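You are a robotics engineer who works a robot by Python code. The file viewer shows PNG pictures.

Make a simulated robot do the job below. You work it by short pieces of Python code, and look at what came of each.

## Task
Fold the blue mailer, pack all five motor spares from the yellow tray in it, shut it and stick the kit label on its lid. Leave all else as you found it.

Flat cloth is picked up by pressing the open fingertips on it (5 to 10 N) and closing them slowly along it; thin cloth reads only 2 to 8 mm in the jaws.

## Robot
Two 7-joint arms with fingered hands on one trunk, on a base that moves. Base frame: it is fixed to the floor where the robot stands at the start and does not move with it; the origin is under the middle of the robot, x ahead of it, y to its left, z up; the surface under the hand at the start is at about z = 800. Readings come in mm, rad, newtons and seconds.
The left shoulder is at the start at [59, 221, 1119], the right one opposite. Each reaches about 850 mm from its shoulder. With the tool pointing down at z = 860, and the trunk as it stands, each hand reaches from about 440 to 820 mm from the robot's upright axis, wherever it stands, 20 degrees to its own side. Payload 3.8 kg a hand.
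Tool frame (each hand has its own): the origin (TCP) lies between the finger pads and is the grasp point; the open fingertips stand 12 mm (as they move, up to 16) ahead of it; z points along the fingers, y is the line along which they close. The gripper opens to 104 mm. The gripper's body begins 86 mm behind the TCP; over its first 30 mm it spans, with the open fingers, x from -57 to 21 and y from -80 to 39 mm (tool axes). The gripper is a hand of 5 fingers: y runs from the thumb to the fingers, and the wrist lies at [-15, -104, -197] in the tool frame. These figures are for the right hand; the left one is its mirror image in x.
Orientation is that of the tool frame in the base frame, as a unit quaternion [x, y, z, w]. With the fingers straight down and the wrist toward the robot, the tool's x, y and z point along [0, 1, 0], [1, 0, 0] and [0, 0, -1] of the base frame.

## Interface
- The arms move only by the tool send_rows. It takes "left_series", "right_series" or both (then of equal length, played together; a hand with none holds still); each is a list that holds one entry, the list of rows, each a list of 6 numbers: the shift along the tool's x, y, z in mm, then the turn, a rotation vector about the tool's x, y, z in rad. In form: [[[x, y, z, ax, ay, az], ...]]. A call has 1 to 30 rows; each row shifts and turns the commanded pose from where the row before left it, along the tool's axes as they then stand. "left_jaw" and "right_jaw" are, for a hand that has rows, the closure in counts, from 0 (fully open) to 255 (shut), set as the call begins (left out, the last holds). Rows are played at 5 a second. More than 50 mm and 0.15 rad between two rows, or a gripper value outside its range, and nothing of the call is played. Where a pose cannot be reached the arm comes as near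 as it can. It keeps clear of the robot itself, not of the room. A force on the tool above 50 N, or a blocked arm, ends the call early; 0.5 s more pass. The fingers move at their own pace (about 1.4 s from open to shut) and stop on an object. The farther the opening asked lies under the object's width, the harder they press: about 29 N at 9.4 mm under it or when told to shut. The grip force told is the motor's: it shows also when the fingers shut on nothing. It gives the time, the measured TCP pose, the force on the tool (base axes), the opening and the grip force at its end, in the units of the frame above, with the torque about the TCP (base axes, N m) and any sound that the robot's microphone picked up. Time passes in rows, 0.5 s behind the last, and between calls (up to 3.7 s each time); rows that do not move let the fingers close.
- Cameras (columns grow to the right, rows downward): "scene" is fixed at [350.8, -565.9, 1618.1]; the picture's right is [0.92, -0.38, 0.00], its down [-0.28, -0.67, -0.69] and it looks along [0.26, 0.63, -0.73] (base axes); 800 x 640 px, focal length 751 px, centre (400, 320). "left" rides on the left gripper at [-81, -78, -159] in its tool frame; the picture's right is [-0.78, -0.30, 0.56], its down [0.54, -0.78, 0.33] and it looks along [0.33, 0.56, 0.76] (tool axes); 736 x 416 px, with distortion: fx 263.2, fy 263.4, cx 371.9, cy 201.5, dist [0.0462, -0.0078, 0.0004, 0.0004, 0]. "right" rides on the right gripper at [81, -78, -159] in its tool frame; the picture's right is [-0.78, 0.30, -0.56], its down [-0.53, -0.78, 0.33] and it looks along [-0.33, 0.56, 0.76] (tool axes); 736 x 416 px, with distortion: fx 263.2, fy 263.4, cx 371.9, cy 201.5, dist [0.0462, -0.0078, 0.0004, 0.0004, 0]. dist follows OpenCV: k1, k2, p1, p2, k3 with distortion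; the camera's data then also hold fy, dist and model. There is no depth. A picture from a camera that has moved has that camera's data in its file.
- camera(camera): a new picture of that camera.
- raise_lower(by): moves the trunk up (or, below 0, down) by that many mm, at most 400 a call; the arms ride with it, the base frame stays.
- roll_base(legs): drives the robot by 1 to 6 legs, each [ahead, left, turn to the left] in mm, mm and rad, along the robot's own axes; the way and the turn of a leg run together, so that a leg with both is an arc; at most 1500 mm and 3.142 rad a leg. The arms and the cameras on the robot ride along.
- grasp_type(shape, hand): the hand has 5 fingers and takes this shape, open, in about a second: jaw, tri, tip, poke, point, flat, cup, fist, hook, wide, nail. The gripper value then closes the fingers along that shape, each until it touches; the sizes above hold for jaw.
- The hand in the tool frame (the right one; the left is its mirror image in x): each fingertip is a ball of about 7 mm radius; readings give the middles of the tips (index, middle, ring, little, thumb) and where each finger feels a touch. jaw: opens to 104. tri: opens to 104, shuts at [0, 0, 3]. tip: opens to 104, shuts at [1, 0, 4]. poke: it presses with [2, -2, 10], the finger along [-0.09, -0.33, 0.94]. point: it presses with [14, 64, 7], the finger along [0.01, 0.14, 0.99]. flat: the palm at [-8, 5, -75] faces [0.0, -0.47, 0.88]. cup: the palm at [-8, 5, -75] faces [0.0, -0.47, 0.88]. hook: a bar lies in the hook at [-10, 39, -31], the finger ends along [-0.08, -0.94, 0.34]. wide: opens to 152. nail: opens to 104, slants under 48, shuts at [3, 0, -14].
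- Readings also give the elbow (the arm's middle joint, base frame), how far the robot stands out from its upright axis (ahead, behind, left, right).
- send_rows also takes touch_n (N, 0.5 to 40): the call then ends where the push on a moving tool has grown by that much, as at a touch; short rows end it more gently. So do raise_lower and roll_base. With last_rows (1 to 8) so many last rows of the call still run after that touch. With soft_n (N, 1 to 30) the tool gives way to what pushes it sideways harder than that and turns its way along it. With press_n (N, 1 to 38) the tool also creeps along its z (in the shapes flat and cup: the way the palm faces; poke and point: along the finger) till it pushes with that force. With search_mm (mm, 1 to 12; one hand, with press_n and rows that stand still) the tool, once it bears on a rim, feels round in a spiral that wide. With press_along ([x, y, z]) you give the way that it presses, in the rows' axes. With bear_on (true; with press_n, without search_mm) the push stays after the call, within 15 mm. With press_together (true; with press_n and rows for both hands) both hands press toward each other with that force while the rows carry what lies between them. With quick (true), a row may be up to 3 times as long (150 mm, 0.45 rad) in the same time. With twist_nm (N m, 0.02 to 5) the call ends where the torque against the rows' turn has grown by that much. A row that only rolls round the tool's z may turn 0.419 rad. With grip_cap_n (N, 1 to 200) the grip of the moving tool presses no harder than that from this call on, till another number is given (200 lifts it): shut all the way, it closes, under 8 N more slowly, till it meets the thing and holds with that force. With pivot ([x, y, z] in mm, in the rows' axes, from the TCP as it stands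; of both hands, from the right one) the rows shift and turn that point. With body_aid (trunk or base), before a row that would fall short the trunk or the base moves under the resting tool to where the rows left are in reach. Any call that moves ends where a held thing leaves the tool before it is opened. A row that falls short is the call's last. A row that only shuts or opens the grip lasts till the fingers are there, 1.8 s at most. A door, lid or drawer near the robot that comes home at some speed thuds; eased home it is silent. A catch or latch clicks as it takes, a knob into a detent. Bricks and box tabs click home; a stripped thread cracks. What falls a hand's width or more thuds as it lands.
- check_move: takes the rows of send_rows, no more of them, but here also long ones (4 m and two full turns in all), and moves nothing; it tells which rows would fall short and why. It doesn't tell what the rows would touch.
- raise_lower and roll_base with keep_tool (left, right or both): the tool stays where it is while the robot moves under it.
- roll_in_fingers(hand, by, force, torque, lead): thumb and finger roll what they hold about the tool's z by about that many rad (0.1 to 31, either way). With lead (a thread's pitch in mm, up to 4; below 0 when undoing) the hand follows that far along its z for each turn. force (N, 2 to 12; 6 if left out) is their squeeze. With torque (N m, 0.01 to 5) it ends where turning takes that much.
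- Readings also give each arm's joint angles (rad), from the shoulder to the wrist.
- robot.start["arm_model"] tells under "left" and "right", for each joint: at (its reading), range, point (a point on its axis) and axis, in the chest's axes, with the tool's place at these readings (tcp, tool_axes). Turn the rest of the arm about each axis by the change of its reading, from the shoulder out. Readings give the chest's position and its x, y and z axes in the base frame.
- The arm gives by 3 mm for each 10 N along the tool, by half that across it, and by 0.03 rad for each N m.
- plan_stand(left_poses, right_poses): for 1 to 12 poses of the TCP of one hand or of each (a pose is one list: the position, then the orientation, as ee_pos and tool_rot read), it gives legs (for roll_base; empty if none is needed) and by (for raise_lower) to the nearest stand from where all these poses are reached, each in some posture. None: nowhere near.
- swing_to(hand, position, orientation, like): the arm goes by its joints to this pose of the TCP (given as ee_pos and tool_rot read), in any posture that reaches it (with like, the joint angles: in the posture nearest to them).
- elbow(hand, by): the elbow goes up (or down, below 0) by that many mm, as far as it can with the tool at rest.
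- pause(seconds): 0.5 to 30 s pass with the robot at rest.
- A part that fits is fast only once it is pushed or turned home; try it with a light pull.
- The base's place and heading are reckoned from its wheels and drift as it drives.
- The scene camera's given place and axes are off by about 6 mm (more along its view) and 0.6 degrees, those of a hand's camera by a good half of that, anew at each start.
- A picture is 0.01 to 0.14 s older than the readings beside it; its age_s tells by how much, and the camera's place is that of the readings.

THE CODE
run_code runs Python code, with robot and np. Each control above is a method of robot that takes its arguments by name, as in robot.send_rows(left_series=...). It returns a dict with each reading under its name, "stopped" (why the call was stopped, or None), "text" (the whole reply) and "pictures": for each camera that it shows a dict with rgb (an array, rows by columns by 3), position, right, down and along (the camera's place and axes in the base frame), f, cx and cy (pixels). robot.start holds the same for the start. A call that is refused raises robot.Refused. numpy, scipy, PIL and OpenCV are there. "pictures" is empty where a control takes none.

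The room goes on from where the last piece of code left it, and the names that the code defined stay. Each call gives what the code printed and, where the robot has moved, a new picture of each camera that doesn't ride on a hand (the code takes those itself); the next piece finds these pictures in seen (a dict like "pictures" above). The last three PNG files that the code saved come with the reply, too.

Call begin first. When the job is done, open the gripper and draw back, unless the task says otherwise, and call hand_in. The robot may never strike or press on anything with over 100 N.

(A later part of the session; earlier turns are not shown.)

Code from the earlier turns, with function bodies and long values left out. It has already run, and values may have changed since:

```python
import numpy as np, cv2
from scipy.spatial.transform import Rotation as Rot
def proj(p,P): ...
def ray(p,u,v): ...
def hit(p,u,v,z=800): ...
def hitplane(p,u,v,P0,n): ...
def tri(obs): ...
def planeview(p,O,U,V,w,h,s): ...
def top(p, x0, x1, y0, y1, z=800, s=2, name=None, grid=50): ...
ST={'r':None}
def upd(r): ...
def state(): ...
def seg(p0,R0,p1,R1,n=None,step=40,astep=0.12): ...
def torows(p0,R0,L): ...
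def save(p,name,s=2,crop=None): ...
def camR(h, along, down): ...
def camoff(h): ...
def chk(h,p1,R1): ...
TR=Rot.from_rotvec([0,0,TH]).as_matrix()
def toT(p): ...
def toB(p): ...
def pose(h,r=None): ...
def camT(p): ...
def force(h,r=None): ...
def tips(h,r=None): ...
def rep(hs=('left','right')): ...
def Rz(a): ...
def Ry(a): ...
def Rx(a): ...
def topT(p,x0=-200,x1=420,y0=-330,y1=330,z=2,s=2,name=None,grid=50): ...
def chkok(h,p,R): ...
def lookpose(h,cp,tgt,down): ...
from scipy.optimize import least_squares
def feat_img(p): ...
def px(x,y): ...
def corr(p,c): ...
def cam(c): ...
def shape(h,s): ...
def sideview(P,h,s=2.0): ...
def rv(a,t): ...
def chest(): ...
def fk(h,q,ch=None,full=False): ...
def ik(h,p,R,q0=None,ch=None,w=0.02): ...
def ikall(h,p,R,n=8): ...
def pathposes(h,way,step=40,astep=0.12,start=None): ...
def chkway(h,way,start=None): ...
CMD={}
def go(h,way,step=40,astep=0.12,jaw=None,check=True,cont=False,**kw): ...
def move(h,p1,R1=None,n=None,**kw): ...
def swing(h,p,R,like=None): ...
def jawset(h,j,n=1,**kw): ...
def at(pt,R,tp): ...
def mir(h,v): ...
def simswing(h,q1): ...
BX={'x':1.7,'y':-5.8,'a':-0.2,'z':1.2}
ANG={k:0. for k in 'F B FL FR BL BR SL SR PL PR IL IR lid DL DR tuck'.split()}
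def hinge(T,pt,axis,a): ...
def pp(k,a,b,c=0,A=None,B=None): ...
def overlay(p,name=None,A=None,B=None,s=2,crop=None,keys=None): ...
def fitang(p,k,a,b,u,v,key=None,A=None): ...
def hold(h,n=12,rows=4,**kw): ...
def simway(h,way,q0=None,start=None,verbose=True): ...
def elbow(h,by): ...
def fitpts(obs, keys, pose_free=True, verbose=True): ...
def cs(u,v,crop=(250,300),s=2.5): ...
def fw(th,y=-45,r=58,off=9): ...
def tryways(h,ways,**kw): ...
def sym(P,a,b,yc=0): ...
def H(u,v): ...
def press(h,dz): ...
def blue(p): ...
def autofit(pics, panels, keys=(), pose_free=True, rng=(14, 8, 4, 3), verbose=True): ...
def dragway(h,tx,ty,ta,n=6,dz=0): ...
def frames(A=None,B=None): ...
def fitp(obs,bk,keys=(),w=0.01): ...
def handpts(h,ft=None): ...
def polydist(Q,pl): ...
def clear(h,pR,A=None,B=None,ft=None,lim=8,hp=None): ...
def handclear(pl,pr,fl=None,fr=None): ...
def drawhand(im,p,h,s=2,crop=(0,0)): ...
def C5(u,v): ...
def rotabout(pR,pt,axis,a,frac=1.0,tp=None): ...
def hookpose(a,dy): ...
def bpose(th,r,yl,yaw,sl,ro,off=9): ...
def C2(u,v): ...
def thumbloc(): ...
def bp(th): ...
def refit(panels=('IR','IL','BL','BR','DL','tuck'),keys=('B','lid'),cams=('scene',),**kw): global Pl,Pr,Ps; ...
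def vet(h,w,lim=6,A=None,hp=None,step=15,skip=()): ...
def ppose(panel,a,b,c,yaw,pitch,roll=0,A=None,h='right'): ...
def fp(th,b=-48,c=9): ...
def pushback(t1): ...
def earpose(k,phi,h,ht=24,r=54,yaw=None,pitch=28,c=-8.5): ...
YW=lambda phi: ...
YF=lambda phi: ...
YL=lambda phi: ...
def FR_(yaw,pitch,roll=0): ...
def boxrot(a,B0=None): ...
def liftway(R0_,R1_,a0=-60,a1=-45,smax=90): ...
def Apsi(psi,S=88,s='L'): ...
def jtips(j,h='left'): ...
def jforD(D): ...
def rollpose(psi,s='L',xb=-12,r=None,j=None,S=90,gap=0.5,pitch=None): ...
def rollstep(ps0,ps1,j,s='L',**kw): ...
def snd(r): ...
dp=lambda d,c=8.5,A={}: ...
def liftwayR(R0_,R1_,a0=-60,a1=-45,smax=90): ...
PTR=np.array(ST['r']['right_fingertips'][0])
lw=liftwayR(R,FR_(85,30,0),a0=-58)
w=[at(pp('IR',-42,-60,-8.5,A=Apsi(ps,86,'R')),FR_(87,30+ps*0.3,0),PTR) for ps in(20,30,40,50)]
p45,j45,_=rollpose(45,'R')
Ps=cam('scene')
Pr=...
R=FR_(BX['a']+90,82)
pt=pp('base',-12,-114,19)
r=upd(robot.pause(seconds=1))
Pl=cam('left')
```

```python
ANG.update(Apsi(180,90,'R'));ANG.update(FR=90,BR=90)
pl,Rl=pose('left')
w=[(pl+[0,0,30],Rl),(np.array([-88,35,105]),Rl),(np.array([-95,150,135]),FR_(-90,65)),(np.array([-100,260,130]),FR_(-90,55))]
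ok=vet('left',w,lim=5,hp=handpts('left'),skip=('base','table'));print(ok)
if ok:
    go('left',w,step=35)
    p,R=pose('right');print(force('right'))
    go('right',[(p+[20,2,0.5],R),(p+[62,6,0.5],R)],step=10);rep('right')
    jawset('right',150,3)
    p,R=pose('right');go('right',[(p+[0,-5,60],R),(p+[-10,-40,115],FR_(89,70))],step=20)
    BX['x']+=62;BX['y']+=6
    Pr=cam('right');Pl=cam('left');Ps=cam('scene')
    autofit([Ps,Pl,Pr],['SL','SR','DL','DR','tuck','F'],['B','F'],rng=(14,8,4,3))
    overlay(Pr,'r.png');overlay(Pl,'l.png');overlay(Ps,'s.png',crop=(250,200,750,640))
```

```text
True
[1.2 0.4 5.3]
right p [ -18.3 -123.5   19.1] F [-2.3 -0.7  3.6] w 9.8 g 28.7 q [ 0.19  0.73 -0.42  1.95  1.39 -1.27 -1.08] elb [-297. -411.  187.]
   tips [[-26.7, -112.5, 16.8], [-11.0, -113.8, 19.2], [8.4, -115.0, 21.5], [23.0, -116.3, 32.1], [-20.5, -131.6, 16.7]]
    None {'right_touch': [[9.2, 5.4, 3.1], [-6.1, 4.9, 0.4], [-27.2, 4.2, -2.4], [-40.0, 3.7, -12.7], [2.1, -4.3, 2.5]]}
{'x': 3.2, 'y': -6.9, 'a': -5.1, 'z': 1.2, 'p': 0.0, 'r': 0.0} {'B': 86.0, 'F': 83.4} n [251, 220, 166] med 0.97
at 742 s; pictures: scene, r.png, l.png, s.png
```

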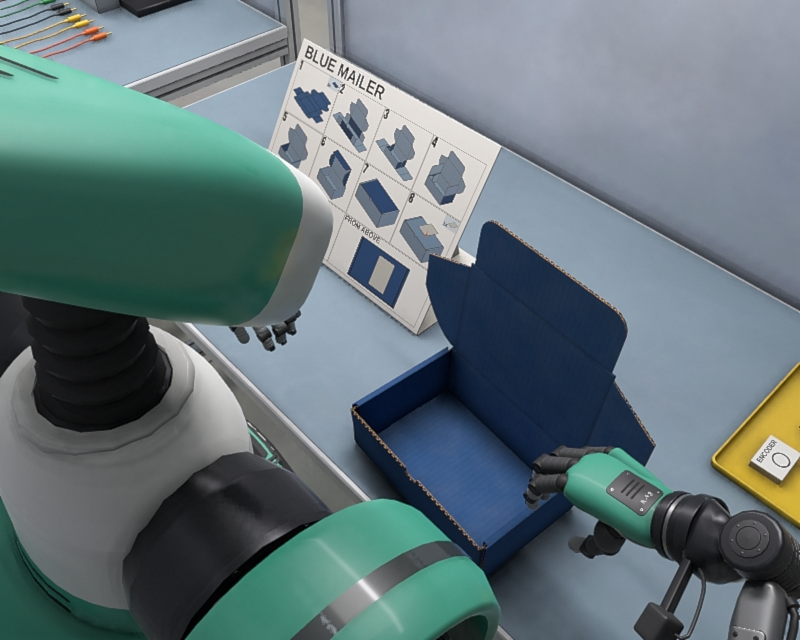

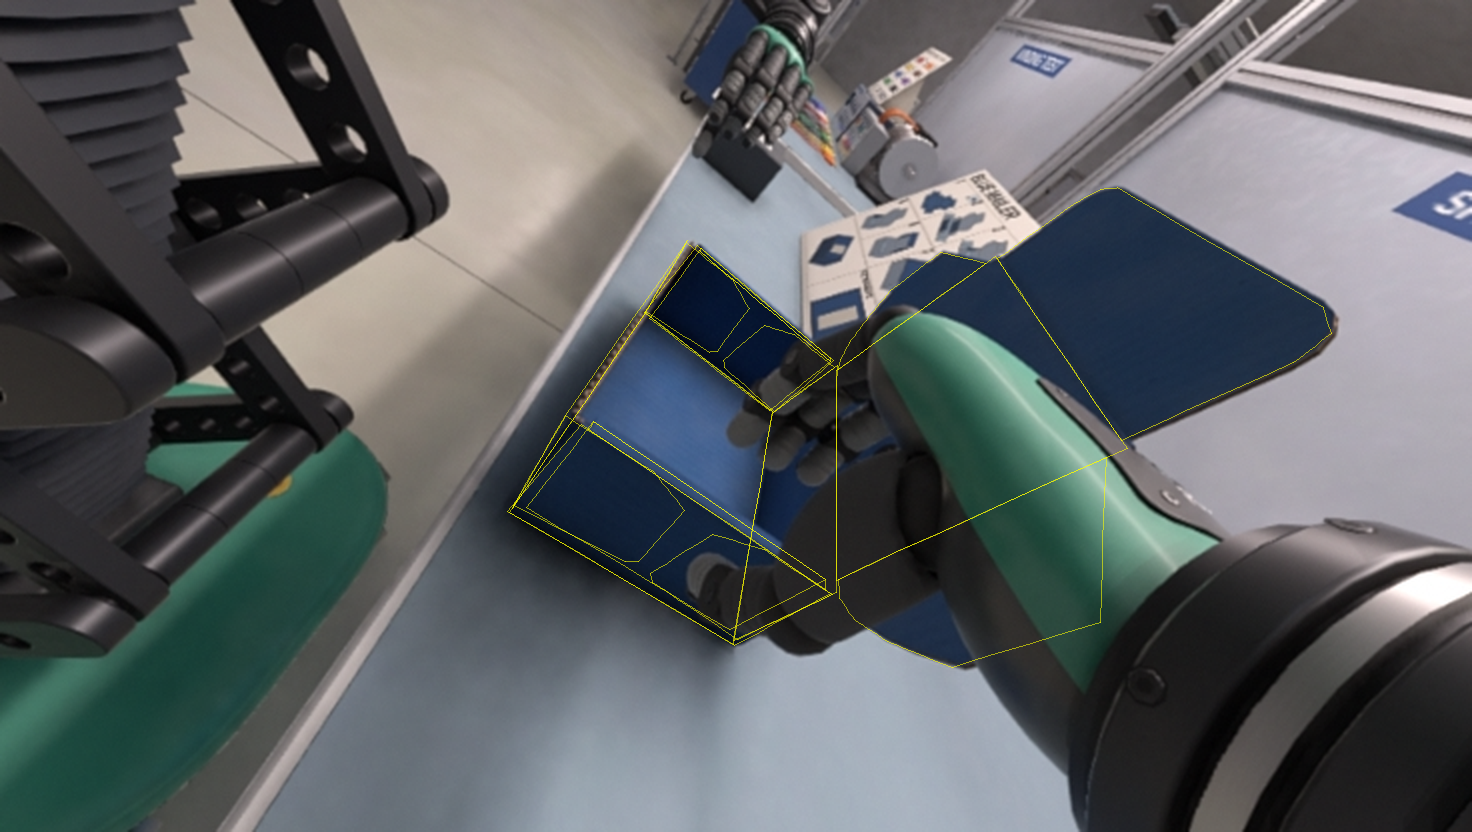

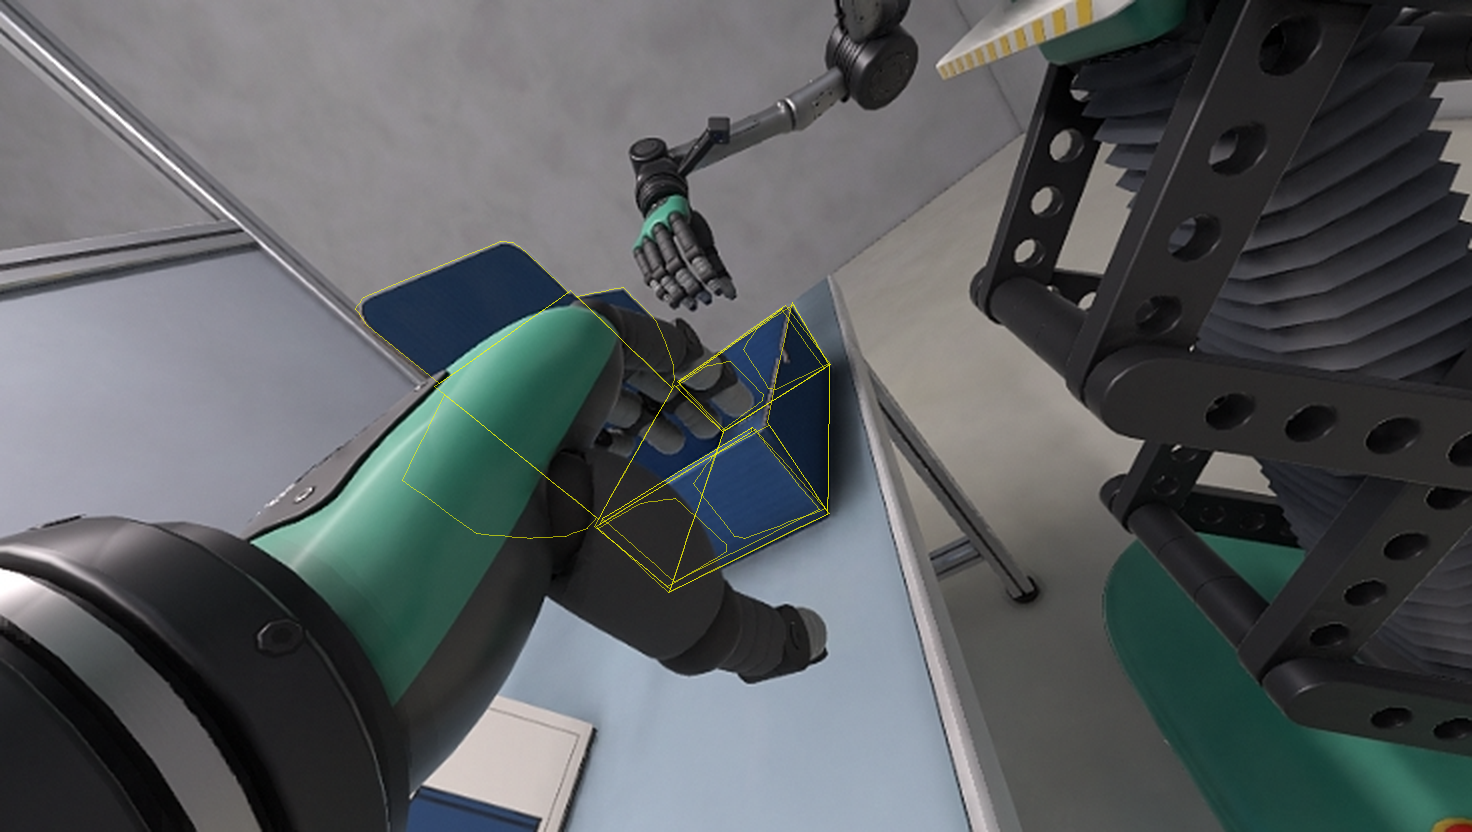

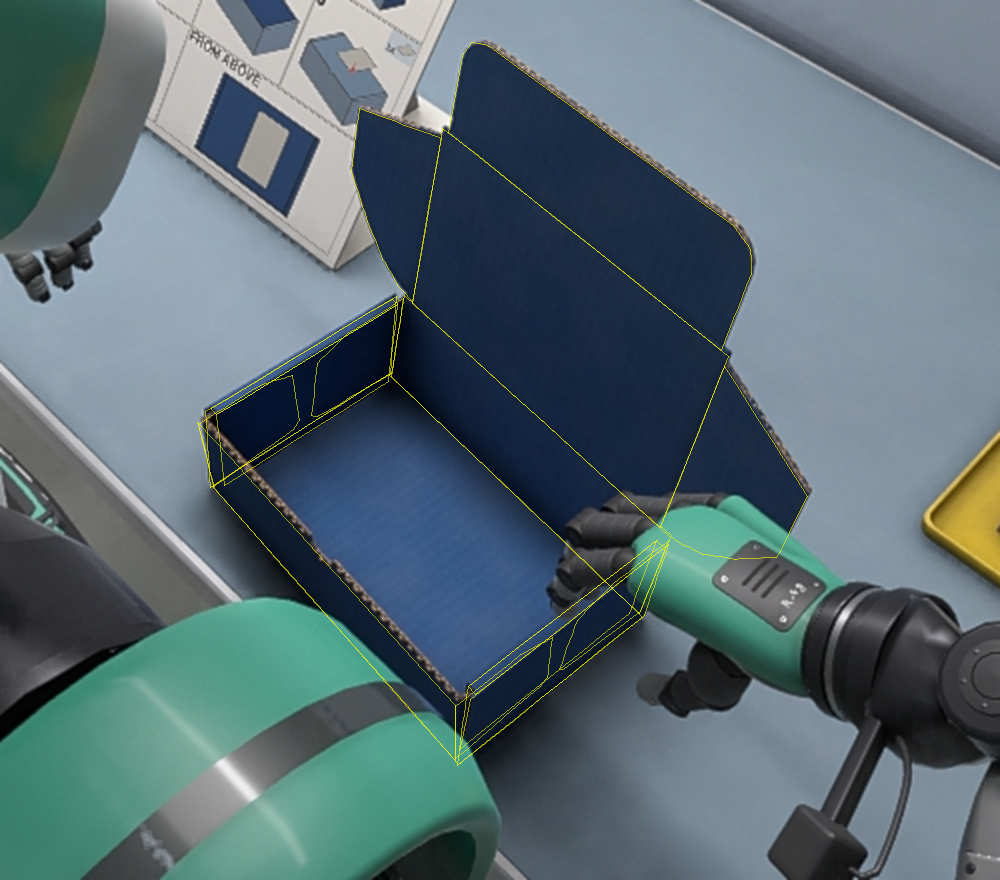

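```python
w=[(np.array([-20,-290,140]),FR_(60,70)),(np.array([120,-360,120]),FR_(15,80)),(np.array([230,-400,110]),FR_(-10,80))]
ok=vet('right',w,lim=10,hp=handpts('right'));print(ok)
if ok:
    go('right',w,jaw=255);rep('right')
    Pr=cam('right');save(Pr,'r.png');Ps=cam('scene')
    topT(Pr,200,560,-540,-180,z=15,s=3,name='t.png')
```

```text
True
right p [ 230.7 -401.6  109.6] F [0.3 0.5 0.7] w 0.0 g 28.7 q [ 0.51  0.72 -0.19  1.55  0.52 -1.07  0.34] elb [-230. -413.  220.]
   tips [[236.6, -395.9, 106.7], [231.7, -410.5, 105.2], [230.0, -429.5, 110.8], [226.5, -444.9, 123.1], [230.3, -402.2, 108.2]]
at 747 s; pictures: scene, r.png, t.png
```

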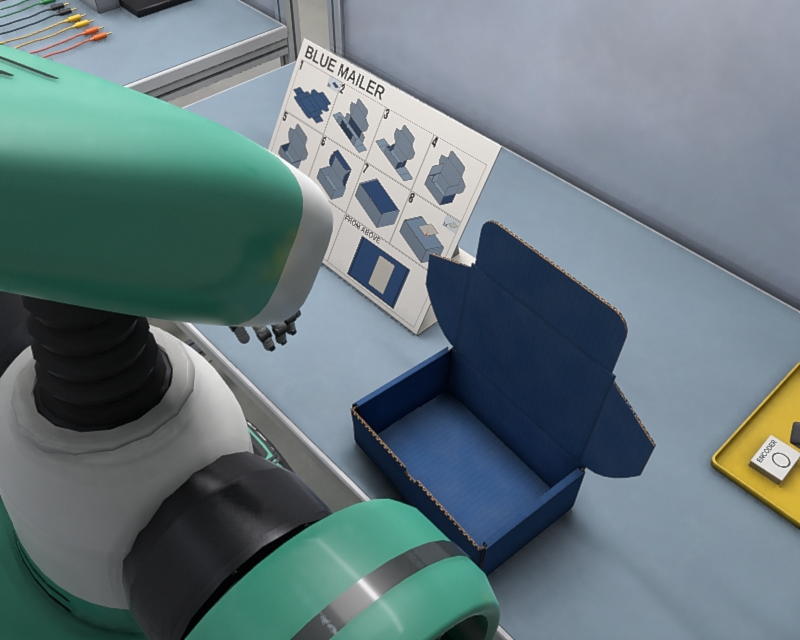

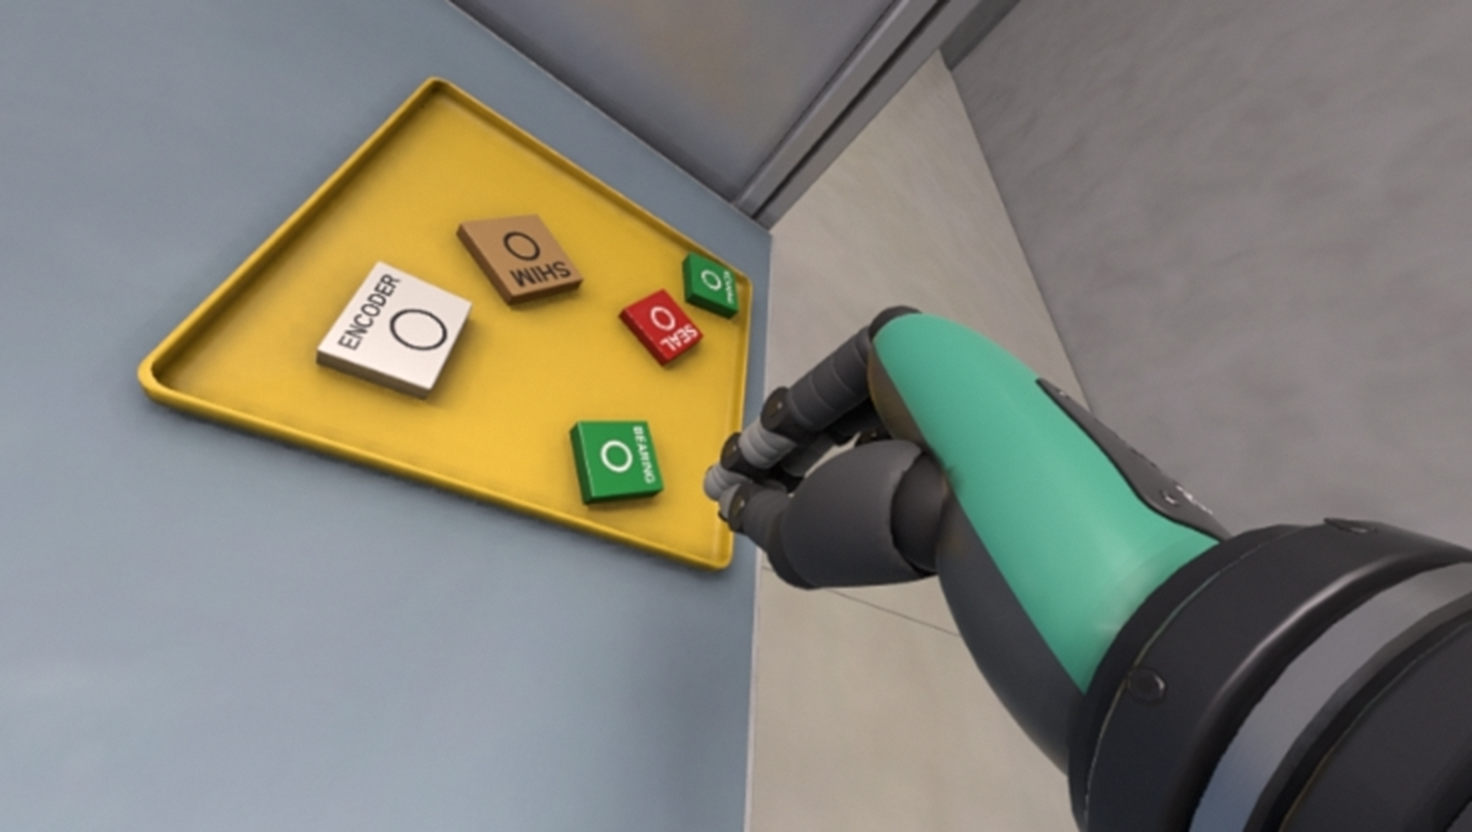

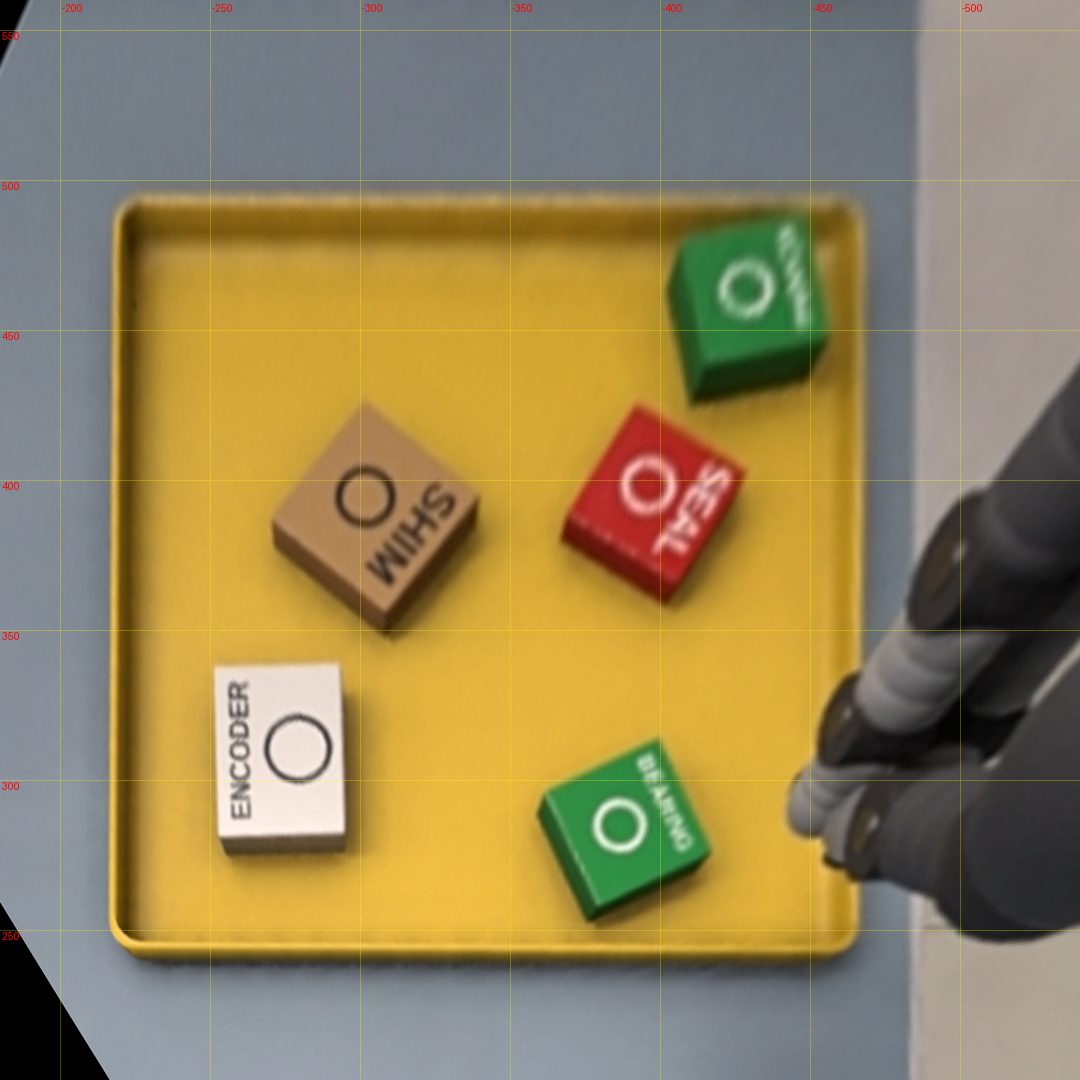

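```python
Pr_a=Pr
w=[(np.array([215,-330,95]),FR_(20,75))]
print(chkway('right',w));go('right',w);Pr_b=cam('right');save(Pr_b,'r.png')
def P7(p,R): return [float(v) for v in np.r_[toB(p),Rot.from_matrix(TR@R).as_quat()]]
for tilt in(90,80,70):
    poses=[P7([457,-428,14],FR_(10,tilt)),P7([395,-398,14],FR_(58,tilt)),P7([285,-390,14],FR_(24,tilt)),P7([0,-50,16],FR_(60,tilt)),P7([0,40,16],FR_(60,tilt)),P7([0,-50,130],FR_(60,tilt))]
    r=robot.plan_stand(right_poses=poses);print(tilt,r['text'][:400])
```

```text
(True, 'every row is in reach')
90 legs: [[75.0, -150.0, 0.0], [0.0, 0.0, 0.262]]
by: -100.0
80 legs: [[0.0, -300.0, 0.0], [0.0, 0.0, 0.524]]
by: -200.0
70 legs: [[0.0, -300.0, 0.0], [0.0, 0.0, 0.524]]
by: -200.0
at 748 s; pictures: scene, r.png
```

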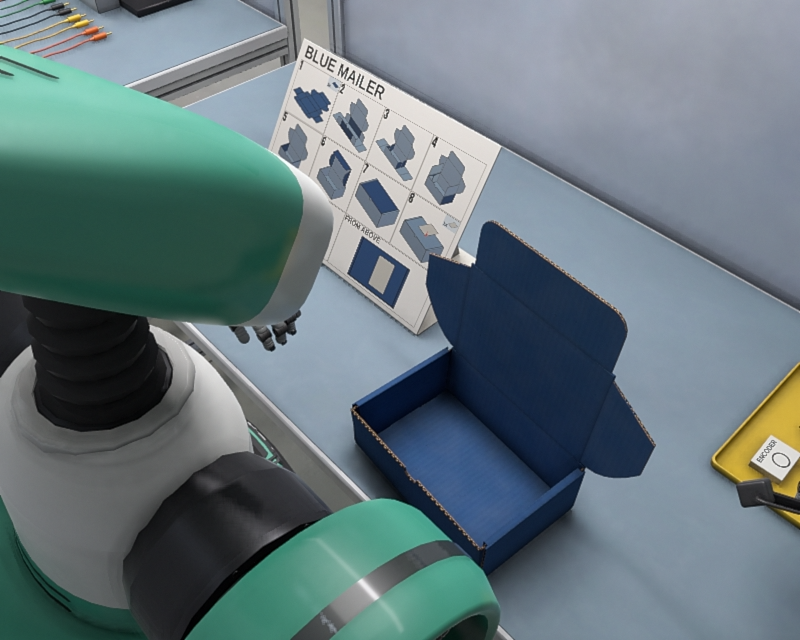

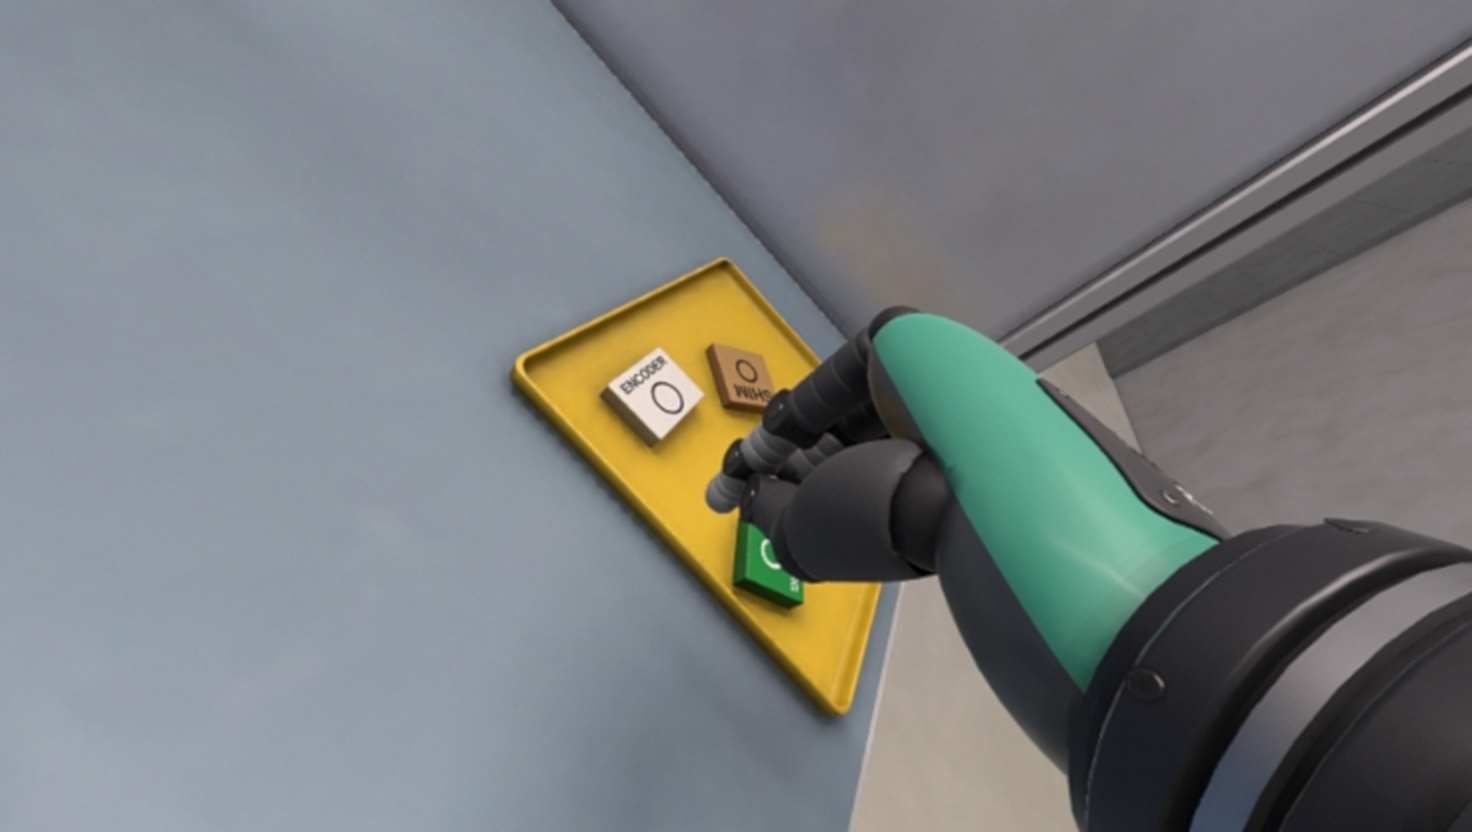

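```python
IT={}
def corners(it,top=True,zf=None):
    cx,cy,a,L,W,h=it;c=np.array([[1,1],[1,-1],[-1,-1],[-1,1]])*[L/2,W/2]
    return np.c_[c@Rz(a)[:2,:2].T+[cx,cy],np.full(4,h if top else (ZF if zf is None else zf))]
ZF=3
init={'enc':[308,-273,1,57,42,18],'shim':[390,-305,51,50,48,14],'seal':[395,-398,58,43,43,18],'b1':[285,-390,24,42,42,17],'b2':[457,-428,10,42,42,20]}
picks={'enc':[(Pr_a,1,[(381,261),(472,302),(428,391),(317,350)]),(Pr_a,0,[(317,362),(424,398)]),(Pr_b,1,[(660,348),(704,394),(660,439),(606,385)]),(Pr_b,0,[(601,396),(653,446)])],
'shim':[(Pr_a,1,[(461,224),(538,215),(583,279),(512,297)]),(Pr_a,0,[(457,235),(510,306)]),(Pr_b,1,[(713,343),(760,353),(726,401)]),(Pr_b,0,[(707,351),(722,406)])],
'seal':[(Pr_a,1,[(624,310),(665,290),(704,336),(667,358)]),(Pr_a,0,[(619,318),(663,365)])],
'b1':[(Pr_a,1,[(577,421),(647,421),(664,488),(591,497)]),(Pr_a,0,[(569,431),(585,505)]),(Pr_b,1,[(745,578),(802,600)]),(Pr_b,0,[(733,586),(788,608)])],
'b2':[(Pr_a,1,[(690,252),(729,263),(738,309),(697,294)]),(Pr_a,0,[(682,262),(685,301),(728,318)])]}
def fititem(x0,pk):
    def f(x):
        o=[]
        for p,t,uvs in pk:
            U=proj(p,corners(x,bool(t)))
            for uv in uvs:
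                d=U-np.array(H(*uv));o.append(d[np.argmin(np.linalg.norm(d,axis=1))])
        return np.concatenate(o)
    s=least_squares(f,x0);return s.x,np.abs(s.fun).max()
for k in init:
    IT[k],e=fititem(init[k],picks[k]);print(k,IT[k].round(1),round(e,1))
print('tray corners',tri([(Pr_a,*H(138,375)),(Pr_b,*H(513,362))]),tri([(Pr_a,*H(434,77)),(Pr_b,*H(724,257))]))
print(robot.start['stands out'],ST['r']['stands out'],ST['r']['chest position'],robot.start['chest position'])
R=camR('right',[0.35,-0.1,-1],[-0.6,-1,0]);pc=np.array([-260,-450,190.]);p=pc-R@camoff('right');print(p,R.round(2),ik('right',p,R)[1:])
```

```text
enc [ 312.7 -272.7    1.4   57.3   41.4   13.6] 3.0
shim [ 394.7 -305.    50.5   49.7   49.6   12.2] 2.4
seal [ 400.2 -400.6   57.9   42.2   44.9   10.7] 0.8
b1 [ 287.4 -389.2   27.    40.6   42.2   14.7] 1.7
b2 [ 464.7 -429.9   15.5   43.2   38.3   16.2] 1.7
tray corners (array([ 246.98592421, -218.33612139,   17.14539861]), [np.float64(0.3), np.float64(0.3)]) (array([ 478.16255688, -221.07721787,   23.4611686 ]), [np.float64(0.9), np.float64(0.9)])
[543.0, 316.0, 568.0, 400.0] [634.0, 367.0, 512.0, 496.0] [259.0, -261.0, 1208.9] [21.0, -0.4, 1126.1]
[-216.41161602 -497.62488577    6.26670678] [[-0.48  0.8  -0.36]
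 [ 0.87  0.48 -0.09]
 [ 0.1  -0.36 -0.93]] (np.float64(0.04849296041923065), np.float64(0.5150732771263598))
at 748 s; pictures: none, as the robot has not moved
```

```python
R=camR('right',[0.15,0.25,-1],[-0.3,-1,0]);pc=np.array([-230,-600,190.]);p=pc-R@camoff('right');print(p,R.round(2),ik('right',p,R)[1:])
w=[(np.array([100,-450,120]),FR_(20,75)),(np.array([-80,-580,110]),R),(p,R)]
ok=vet('right',w,lim=20,hp=handpts('right'));print(ok)
if ok:
    go('right',w);Pr=cam('right');save(Pr,'r.png');topT(Pr,-800,400,-900,200,z=-790,s=1,name='t.png',grid=100)
```

```text
[-214.03960087 -586.25984719   -3.60390972] [[-0.65  0.56 -0.51]
 [ 0.64  0.77  0.03]
 [ 0.41 -0.3  -0.86]] (np.float64(0.06633230621294275), np.float64(0.4394037217067188))
True
at 752 s; pictures: scene, r.png, t.png
```

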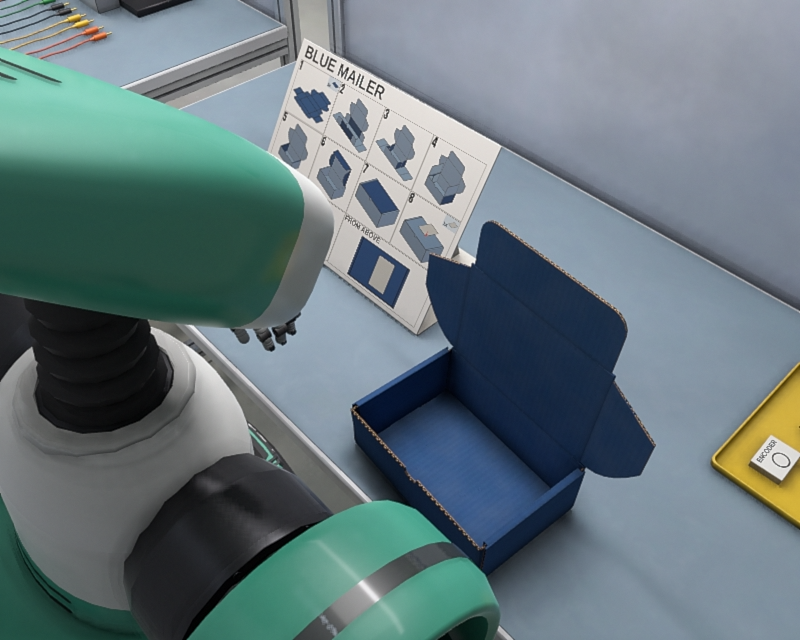

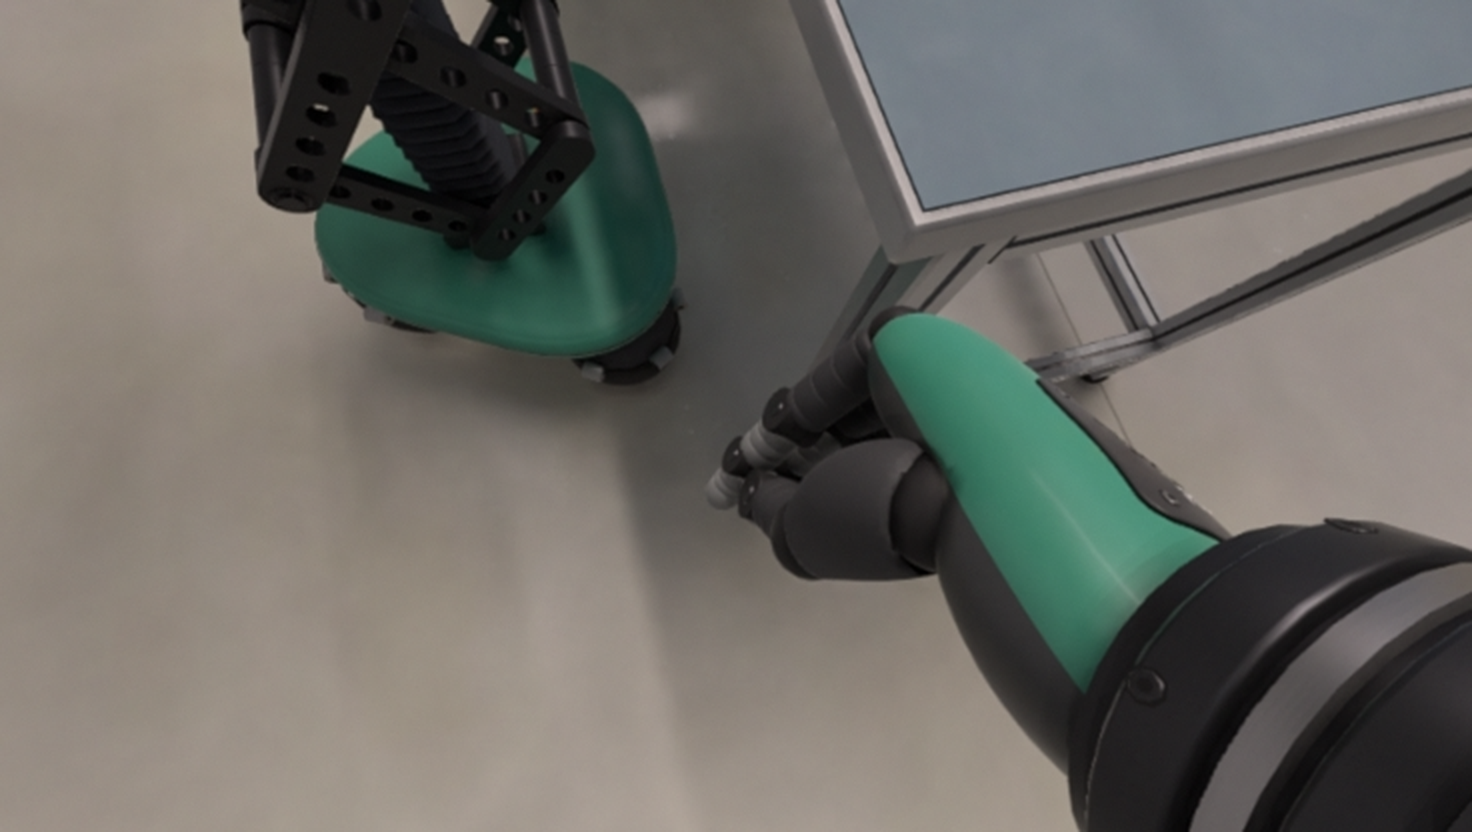

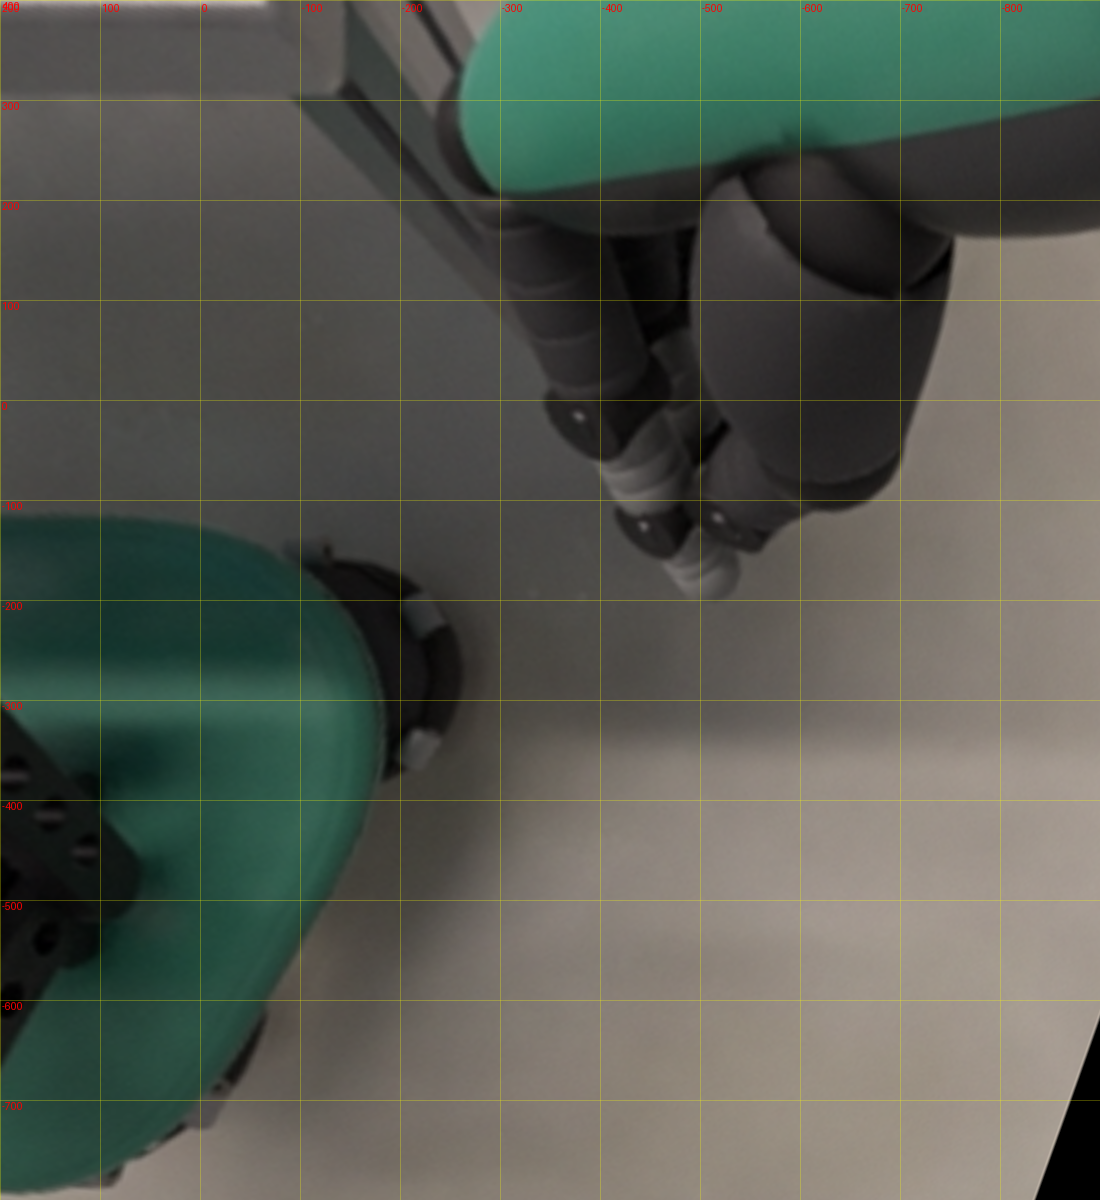

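```python
R=camR('right',[0.0,1,-0.55],[-0.3,0,-1]);pc=np.array([-170,-620,190.]);p=pc-R@camoff('right');print(p,R.round(2),ik('right',p,R)[1:])
print(clear('right',(p,R),lim=60))
Pr_c=Pr
```

```text
[-183.93040705 -468.03385789   69.01142446] [[-0.56  0.53 -0.63]
 [ 0.07  0.79  0.6 ]
 [ 0.82  0.29 -0.48]] (np.float64(0.27649051763724986), np.float64(0.010000000000000231))
{'lit-table': 47}
at 752 s; pictures: none, as the robot has not moved
```

```python
R=camR('right',[0.0,1,-0.9],[-0.5,-0.3,-1]);pc=np.array([-170,-660,300.]);p=pc-R@camoff('right');print(p,R.round(2),ik('right',p,R)[1:])
ok=vet('right',[(p,R)],lim=20,hp=handpts('right'))
pl,Rl=pose('left');wl=[(np.array([-120,330,230]),FR_(-90,45))];ok2=vet('left',wl,lim=10,hp=handpts('left'));print(ok,ok2)
if ok and ok2:
    go('right',[(p,R)]);go('left',wl)
    Pr1=cam('right');save(Pr1,'r1.png')
    r=upd(robot.raise_lower(by=-80));rep();print(r['chest position'],r['chest axes'],r['trunk travel left (down, up)']);CMD.clear()
    Pr2=cam('right');save(Pr2,'r2.png')
```

```text
[-188.89084492 -537.88441394  149.47784343] [[-0.44  0.63 -0.65]
 [ 0.31  0.78  0.54]
 [ 0.84  0.04 -0.53]] (np.float64(1.7901006496050673), np.float64(0.010000000000000231))
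True True
left p [-119.5  330.1  150.9] F [ 0.1 -0.8  0.1] w 74.7 g 0.0 q [-0.2   0.6   0.85  1.95  2.37 -2.   -1.15] elb [-378.  402.   98.]
   tips [[-125.4, 296.0, 179.0], [-108.2, 295.0, 179.6], [-91.9, 298.8, 182.9], [-76.3, 306.3, 194.0], [-120.0, 361.1, 116.1]]
right p [-189.5 -538.4   67.4] F [-0.8 -0.1 -0.4] w 0.0 g 28.7 q [ 0.18  1.71 -0.84  1.07  2.81 -1.93 -1.42] elb [-303. -519.  337.]
   tips [[-193.6, -534.1, 70.6], [-185.1, -537.2, 56.2], [-175.2, -543.5, 45.0], [-158.5, -554.9, 38.4], [-183.6, -534.3, 67.9]]
[283.6, -251.1, 1122.6] [[0.9232, 0.3423, -0.1745], [-0.3477, 0.9376, 0.0], [0.1636, 0.0607, 0.9847]] [-199.0, 258.0]
at 757 s; pictures: scene, r1.png, r2.png
```

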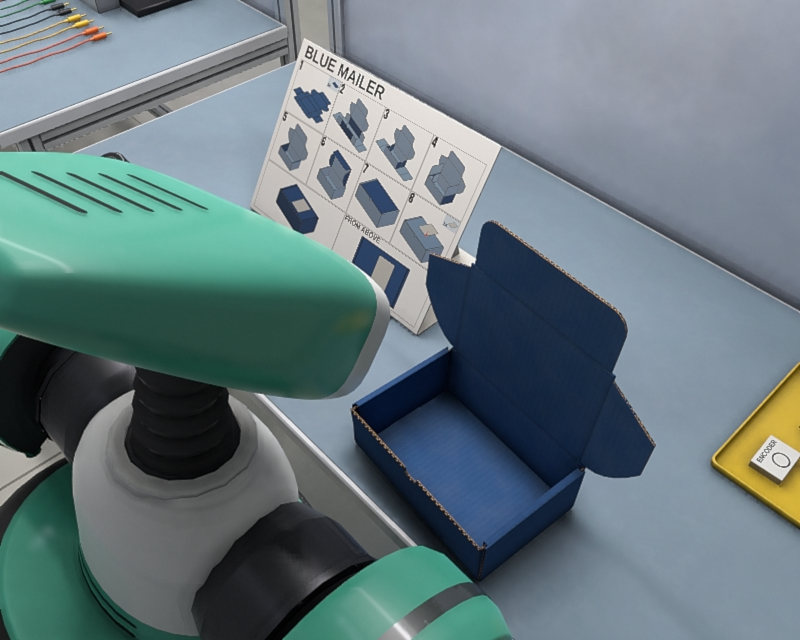

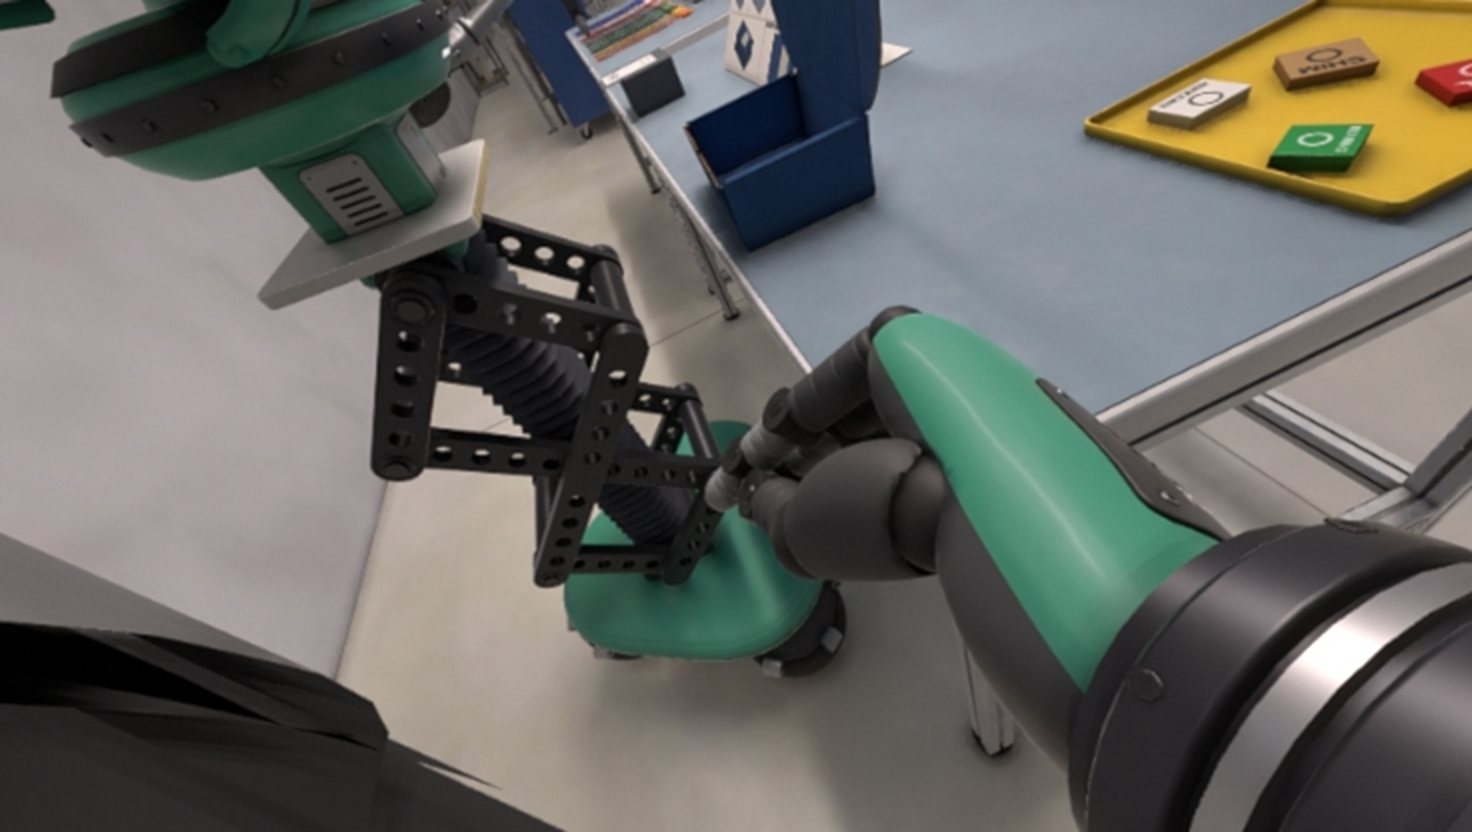

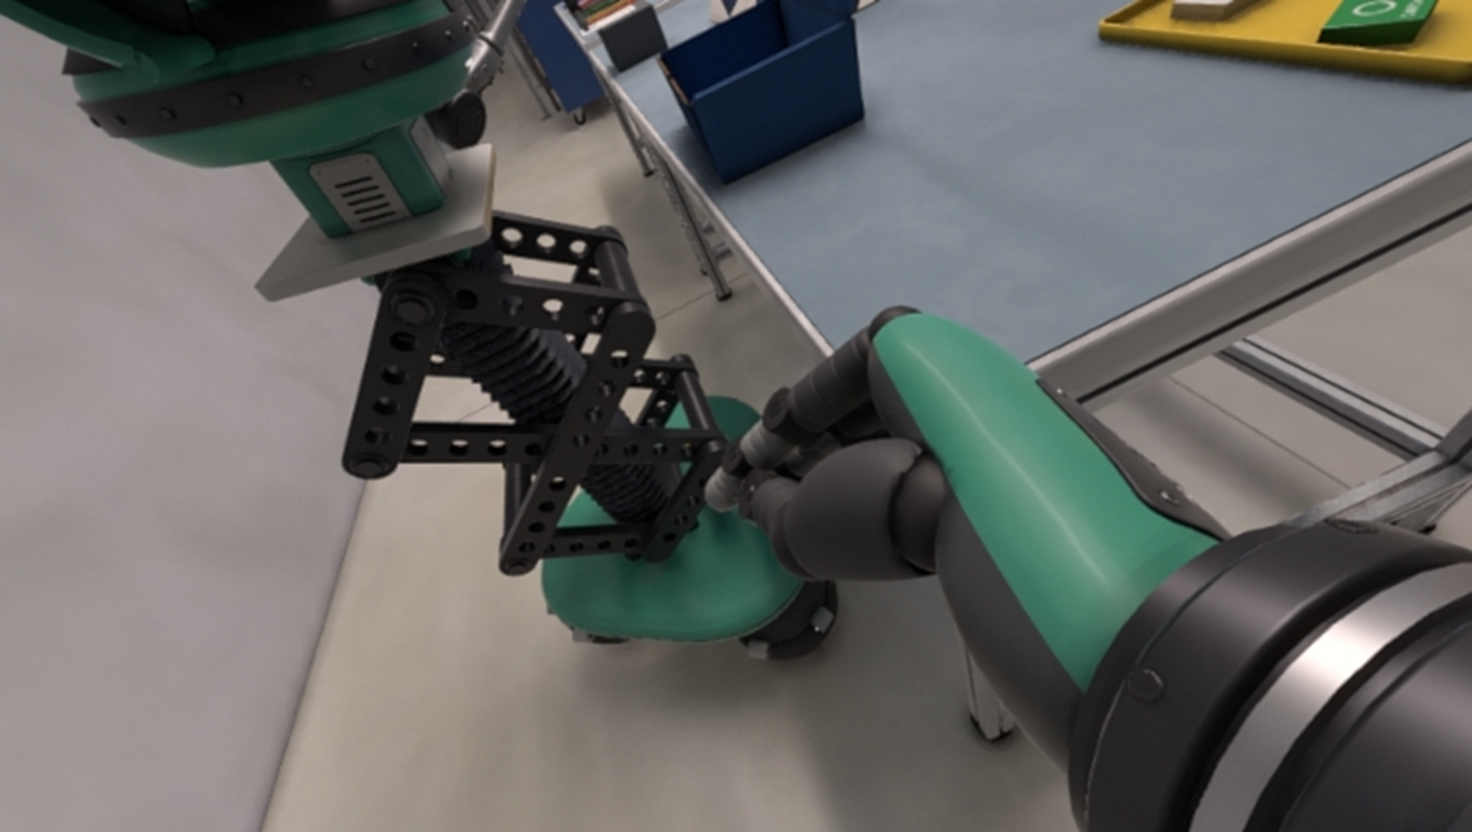

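```python
def sym(p,a,b):
    s=least_squares(lambda x:np.r_[proj(p,[x[0],-x[2],x[1]])[0]-H(*a),proj(p,[x[0],x[2],x[1]])[0]-H(*b)],[-200,-100,80]);return s.x.round(),np.abs(s.fun).max().round(1)
print('pivot high trunk',sym(Pr1,(624,345),(603,252)),'low',sym(Pr2,(632,322),(610,234)),'plate',sym(Pr2,(490,235),(492,146)))
print('base T',toT(np.r_[ST['r']['robot x, y, heading'][:2],800]))
def shoulder(h): return fk(h,ST['r'][h+'_joint angles'],full=True)[2][1]
print(shoulder('right'),shoulder('left'))
def chest_after(dx,dy,da):
    b=toT(np.r_[ST['r']['robot x, y, heading'][:2],800]);cp,cR=chest();return Rz(da)@(cp-b)+b+[dx,dy,0],Rz(da)@cR
q0=[0.3,0.7,-0.2,1.5,0.8,-1.0,0.]
tests={'b2':([460,-430,12],FR_(15,82)),'b2up':([450,-430,60],FR_(15,82)),'seal':([400,-400,12],FR_(58,88)),'shim':([395,-305,12],FR_(50,88)),'box1':([0,-60,14],FR_(60,88)),'box2':([10,50,14],FR_(60,88)),'boxup':([-10,-60,120],FR_(60,80)),'side':([-10,-280,120],FR_(60,75))}
for st in[(40,-150,15),(40,-200,20),(30,-250,25),(20,-250,30),(30,-300,30)]:
    ch=chest_after(*st);print(st,{k:tuple(np.round(ik('right',np.array(p,float),R,q0,ch)[1:],2).tolist()) for k,(p,R) in tests.items()})
```

```text
pivot high trunk (array([-256.,  -22.,  132.]), np.float64(2.0)) low (array([-236.,  -84.,  128.]), np.float64(2.3)) plate (array([-303.,   72.,  152.]), np.float64(1.0))
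base T [-373.52276169   -4.33549336    0.        ]
[-317.36692752 -223.37384814  315.86224443] [-313.10679732  218.80320948  315.87100529]
(40, -150, 15) {'b2': (0.01, 0.83), 'b2up': (0.02, 0.99), 'seal': (0.04, 0.62), 'shim': (0.02, 0.9), 'box1': (0.09, 0.11), 'box2': (0.02, 0.45), 'boxup': (26.17, 0.01), 'side': (78.45, 0.01)}
(40, -200, 20) {'b2': (0.0, 1.03), 'b2up': (0.02, 1.04), 'seal': (0.02, 0.81), 'shim': (0.01, 0.93), 'box1': (0.08, 0.18), 'box2': (0.02, 0.55), 'boxup': (4.6, 0.01), 'side': (104.41, 0.01)}
(30, -250, 25) {'b2': (0.02, 1.11), 'b2up': (0.01, 1.06), 'seal': (0.02, 0.85), 'shim': (0.02, 0.96), 'box1': (0.04, 0.28), 'box2': (0.02, 0.68), 'boxup': (0.11, 0.1), 'side': (113.89, 0.01)}
(20, -250, 30) {'b2': (0.02, 1.13), 'b2up': (0.01, 1.09), 'seal': (0.02, 0.86), 'shim': (0.02, 0.96), 'box1': (0.05, 0.23), 'box2': (0.02, 0.62), 'boxup': (0.14, 0.05), 'side': (117.5, 0.01)}
(30, -300, 30) {'b2': (0.01, 1.11), 'b2up': (0.01, 1.0), 'seal': (0.02, 0.89), 'shim': (0.02, 0.99), 'box1': (0.03, 0.37), 'box2': (0.02, 0.63), 'boxup': (0.07, 0.2), 'side': (123.16, 0.01)}
at 757 s; pictures: none, as the robot has not moved
```

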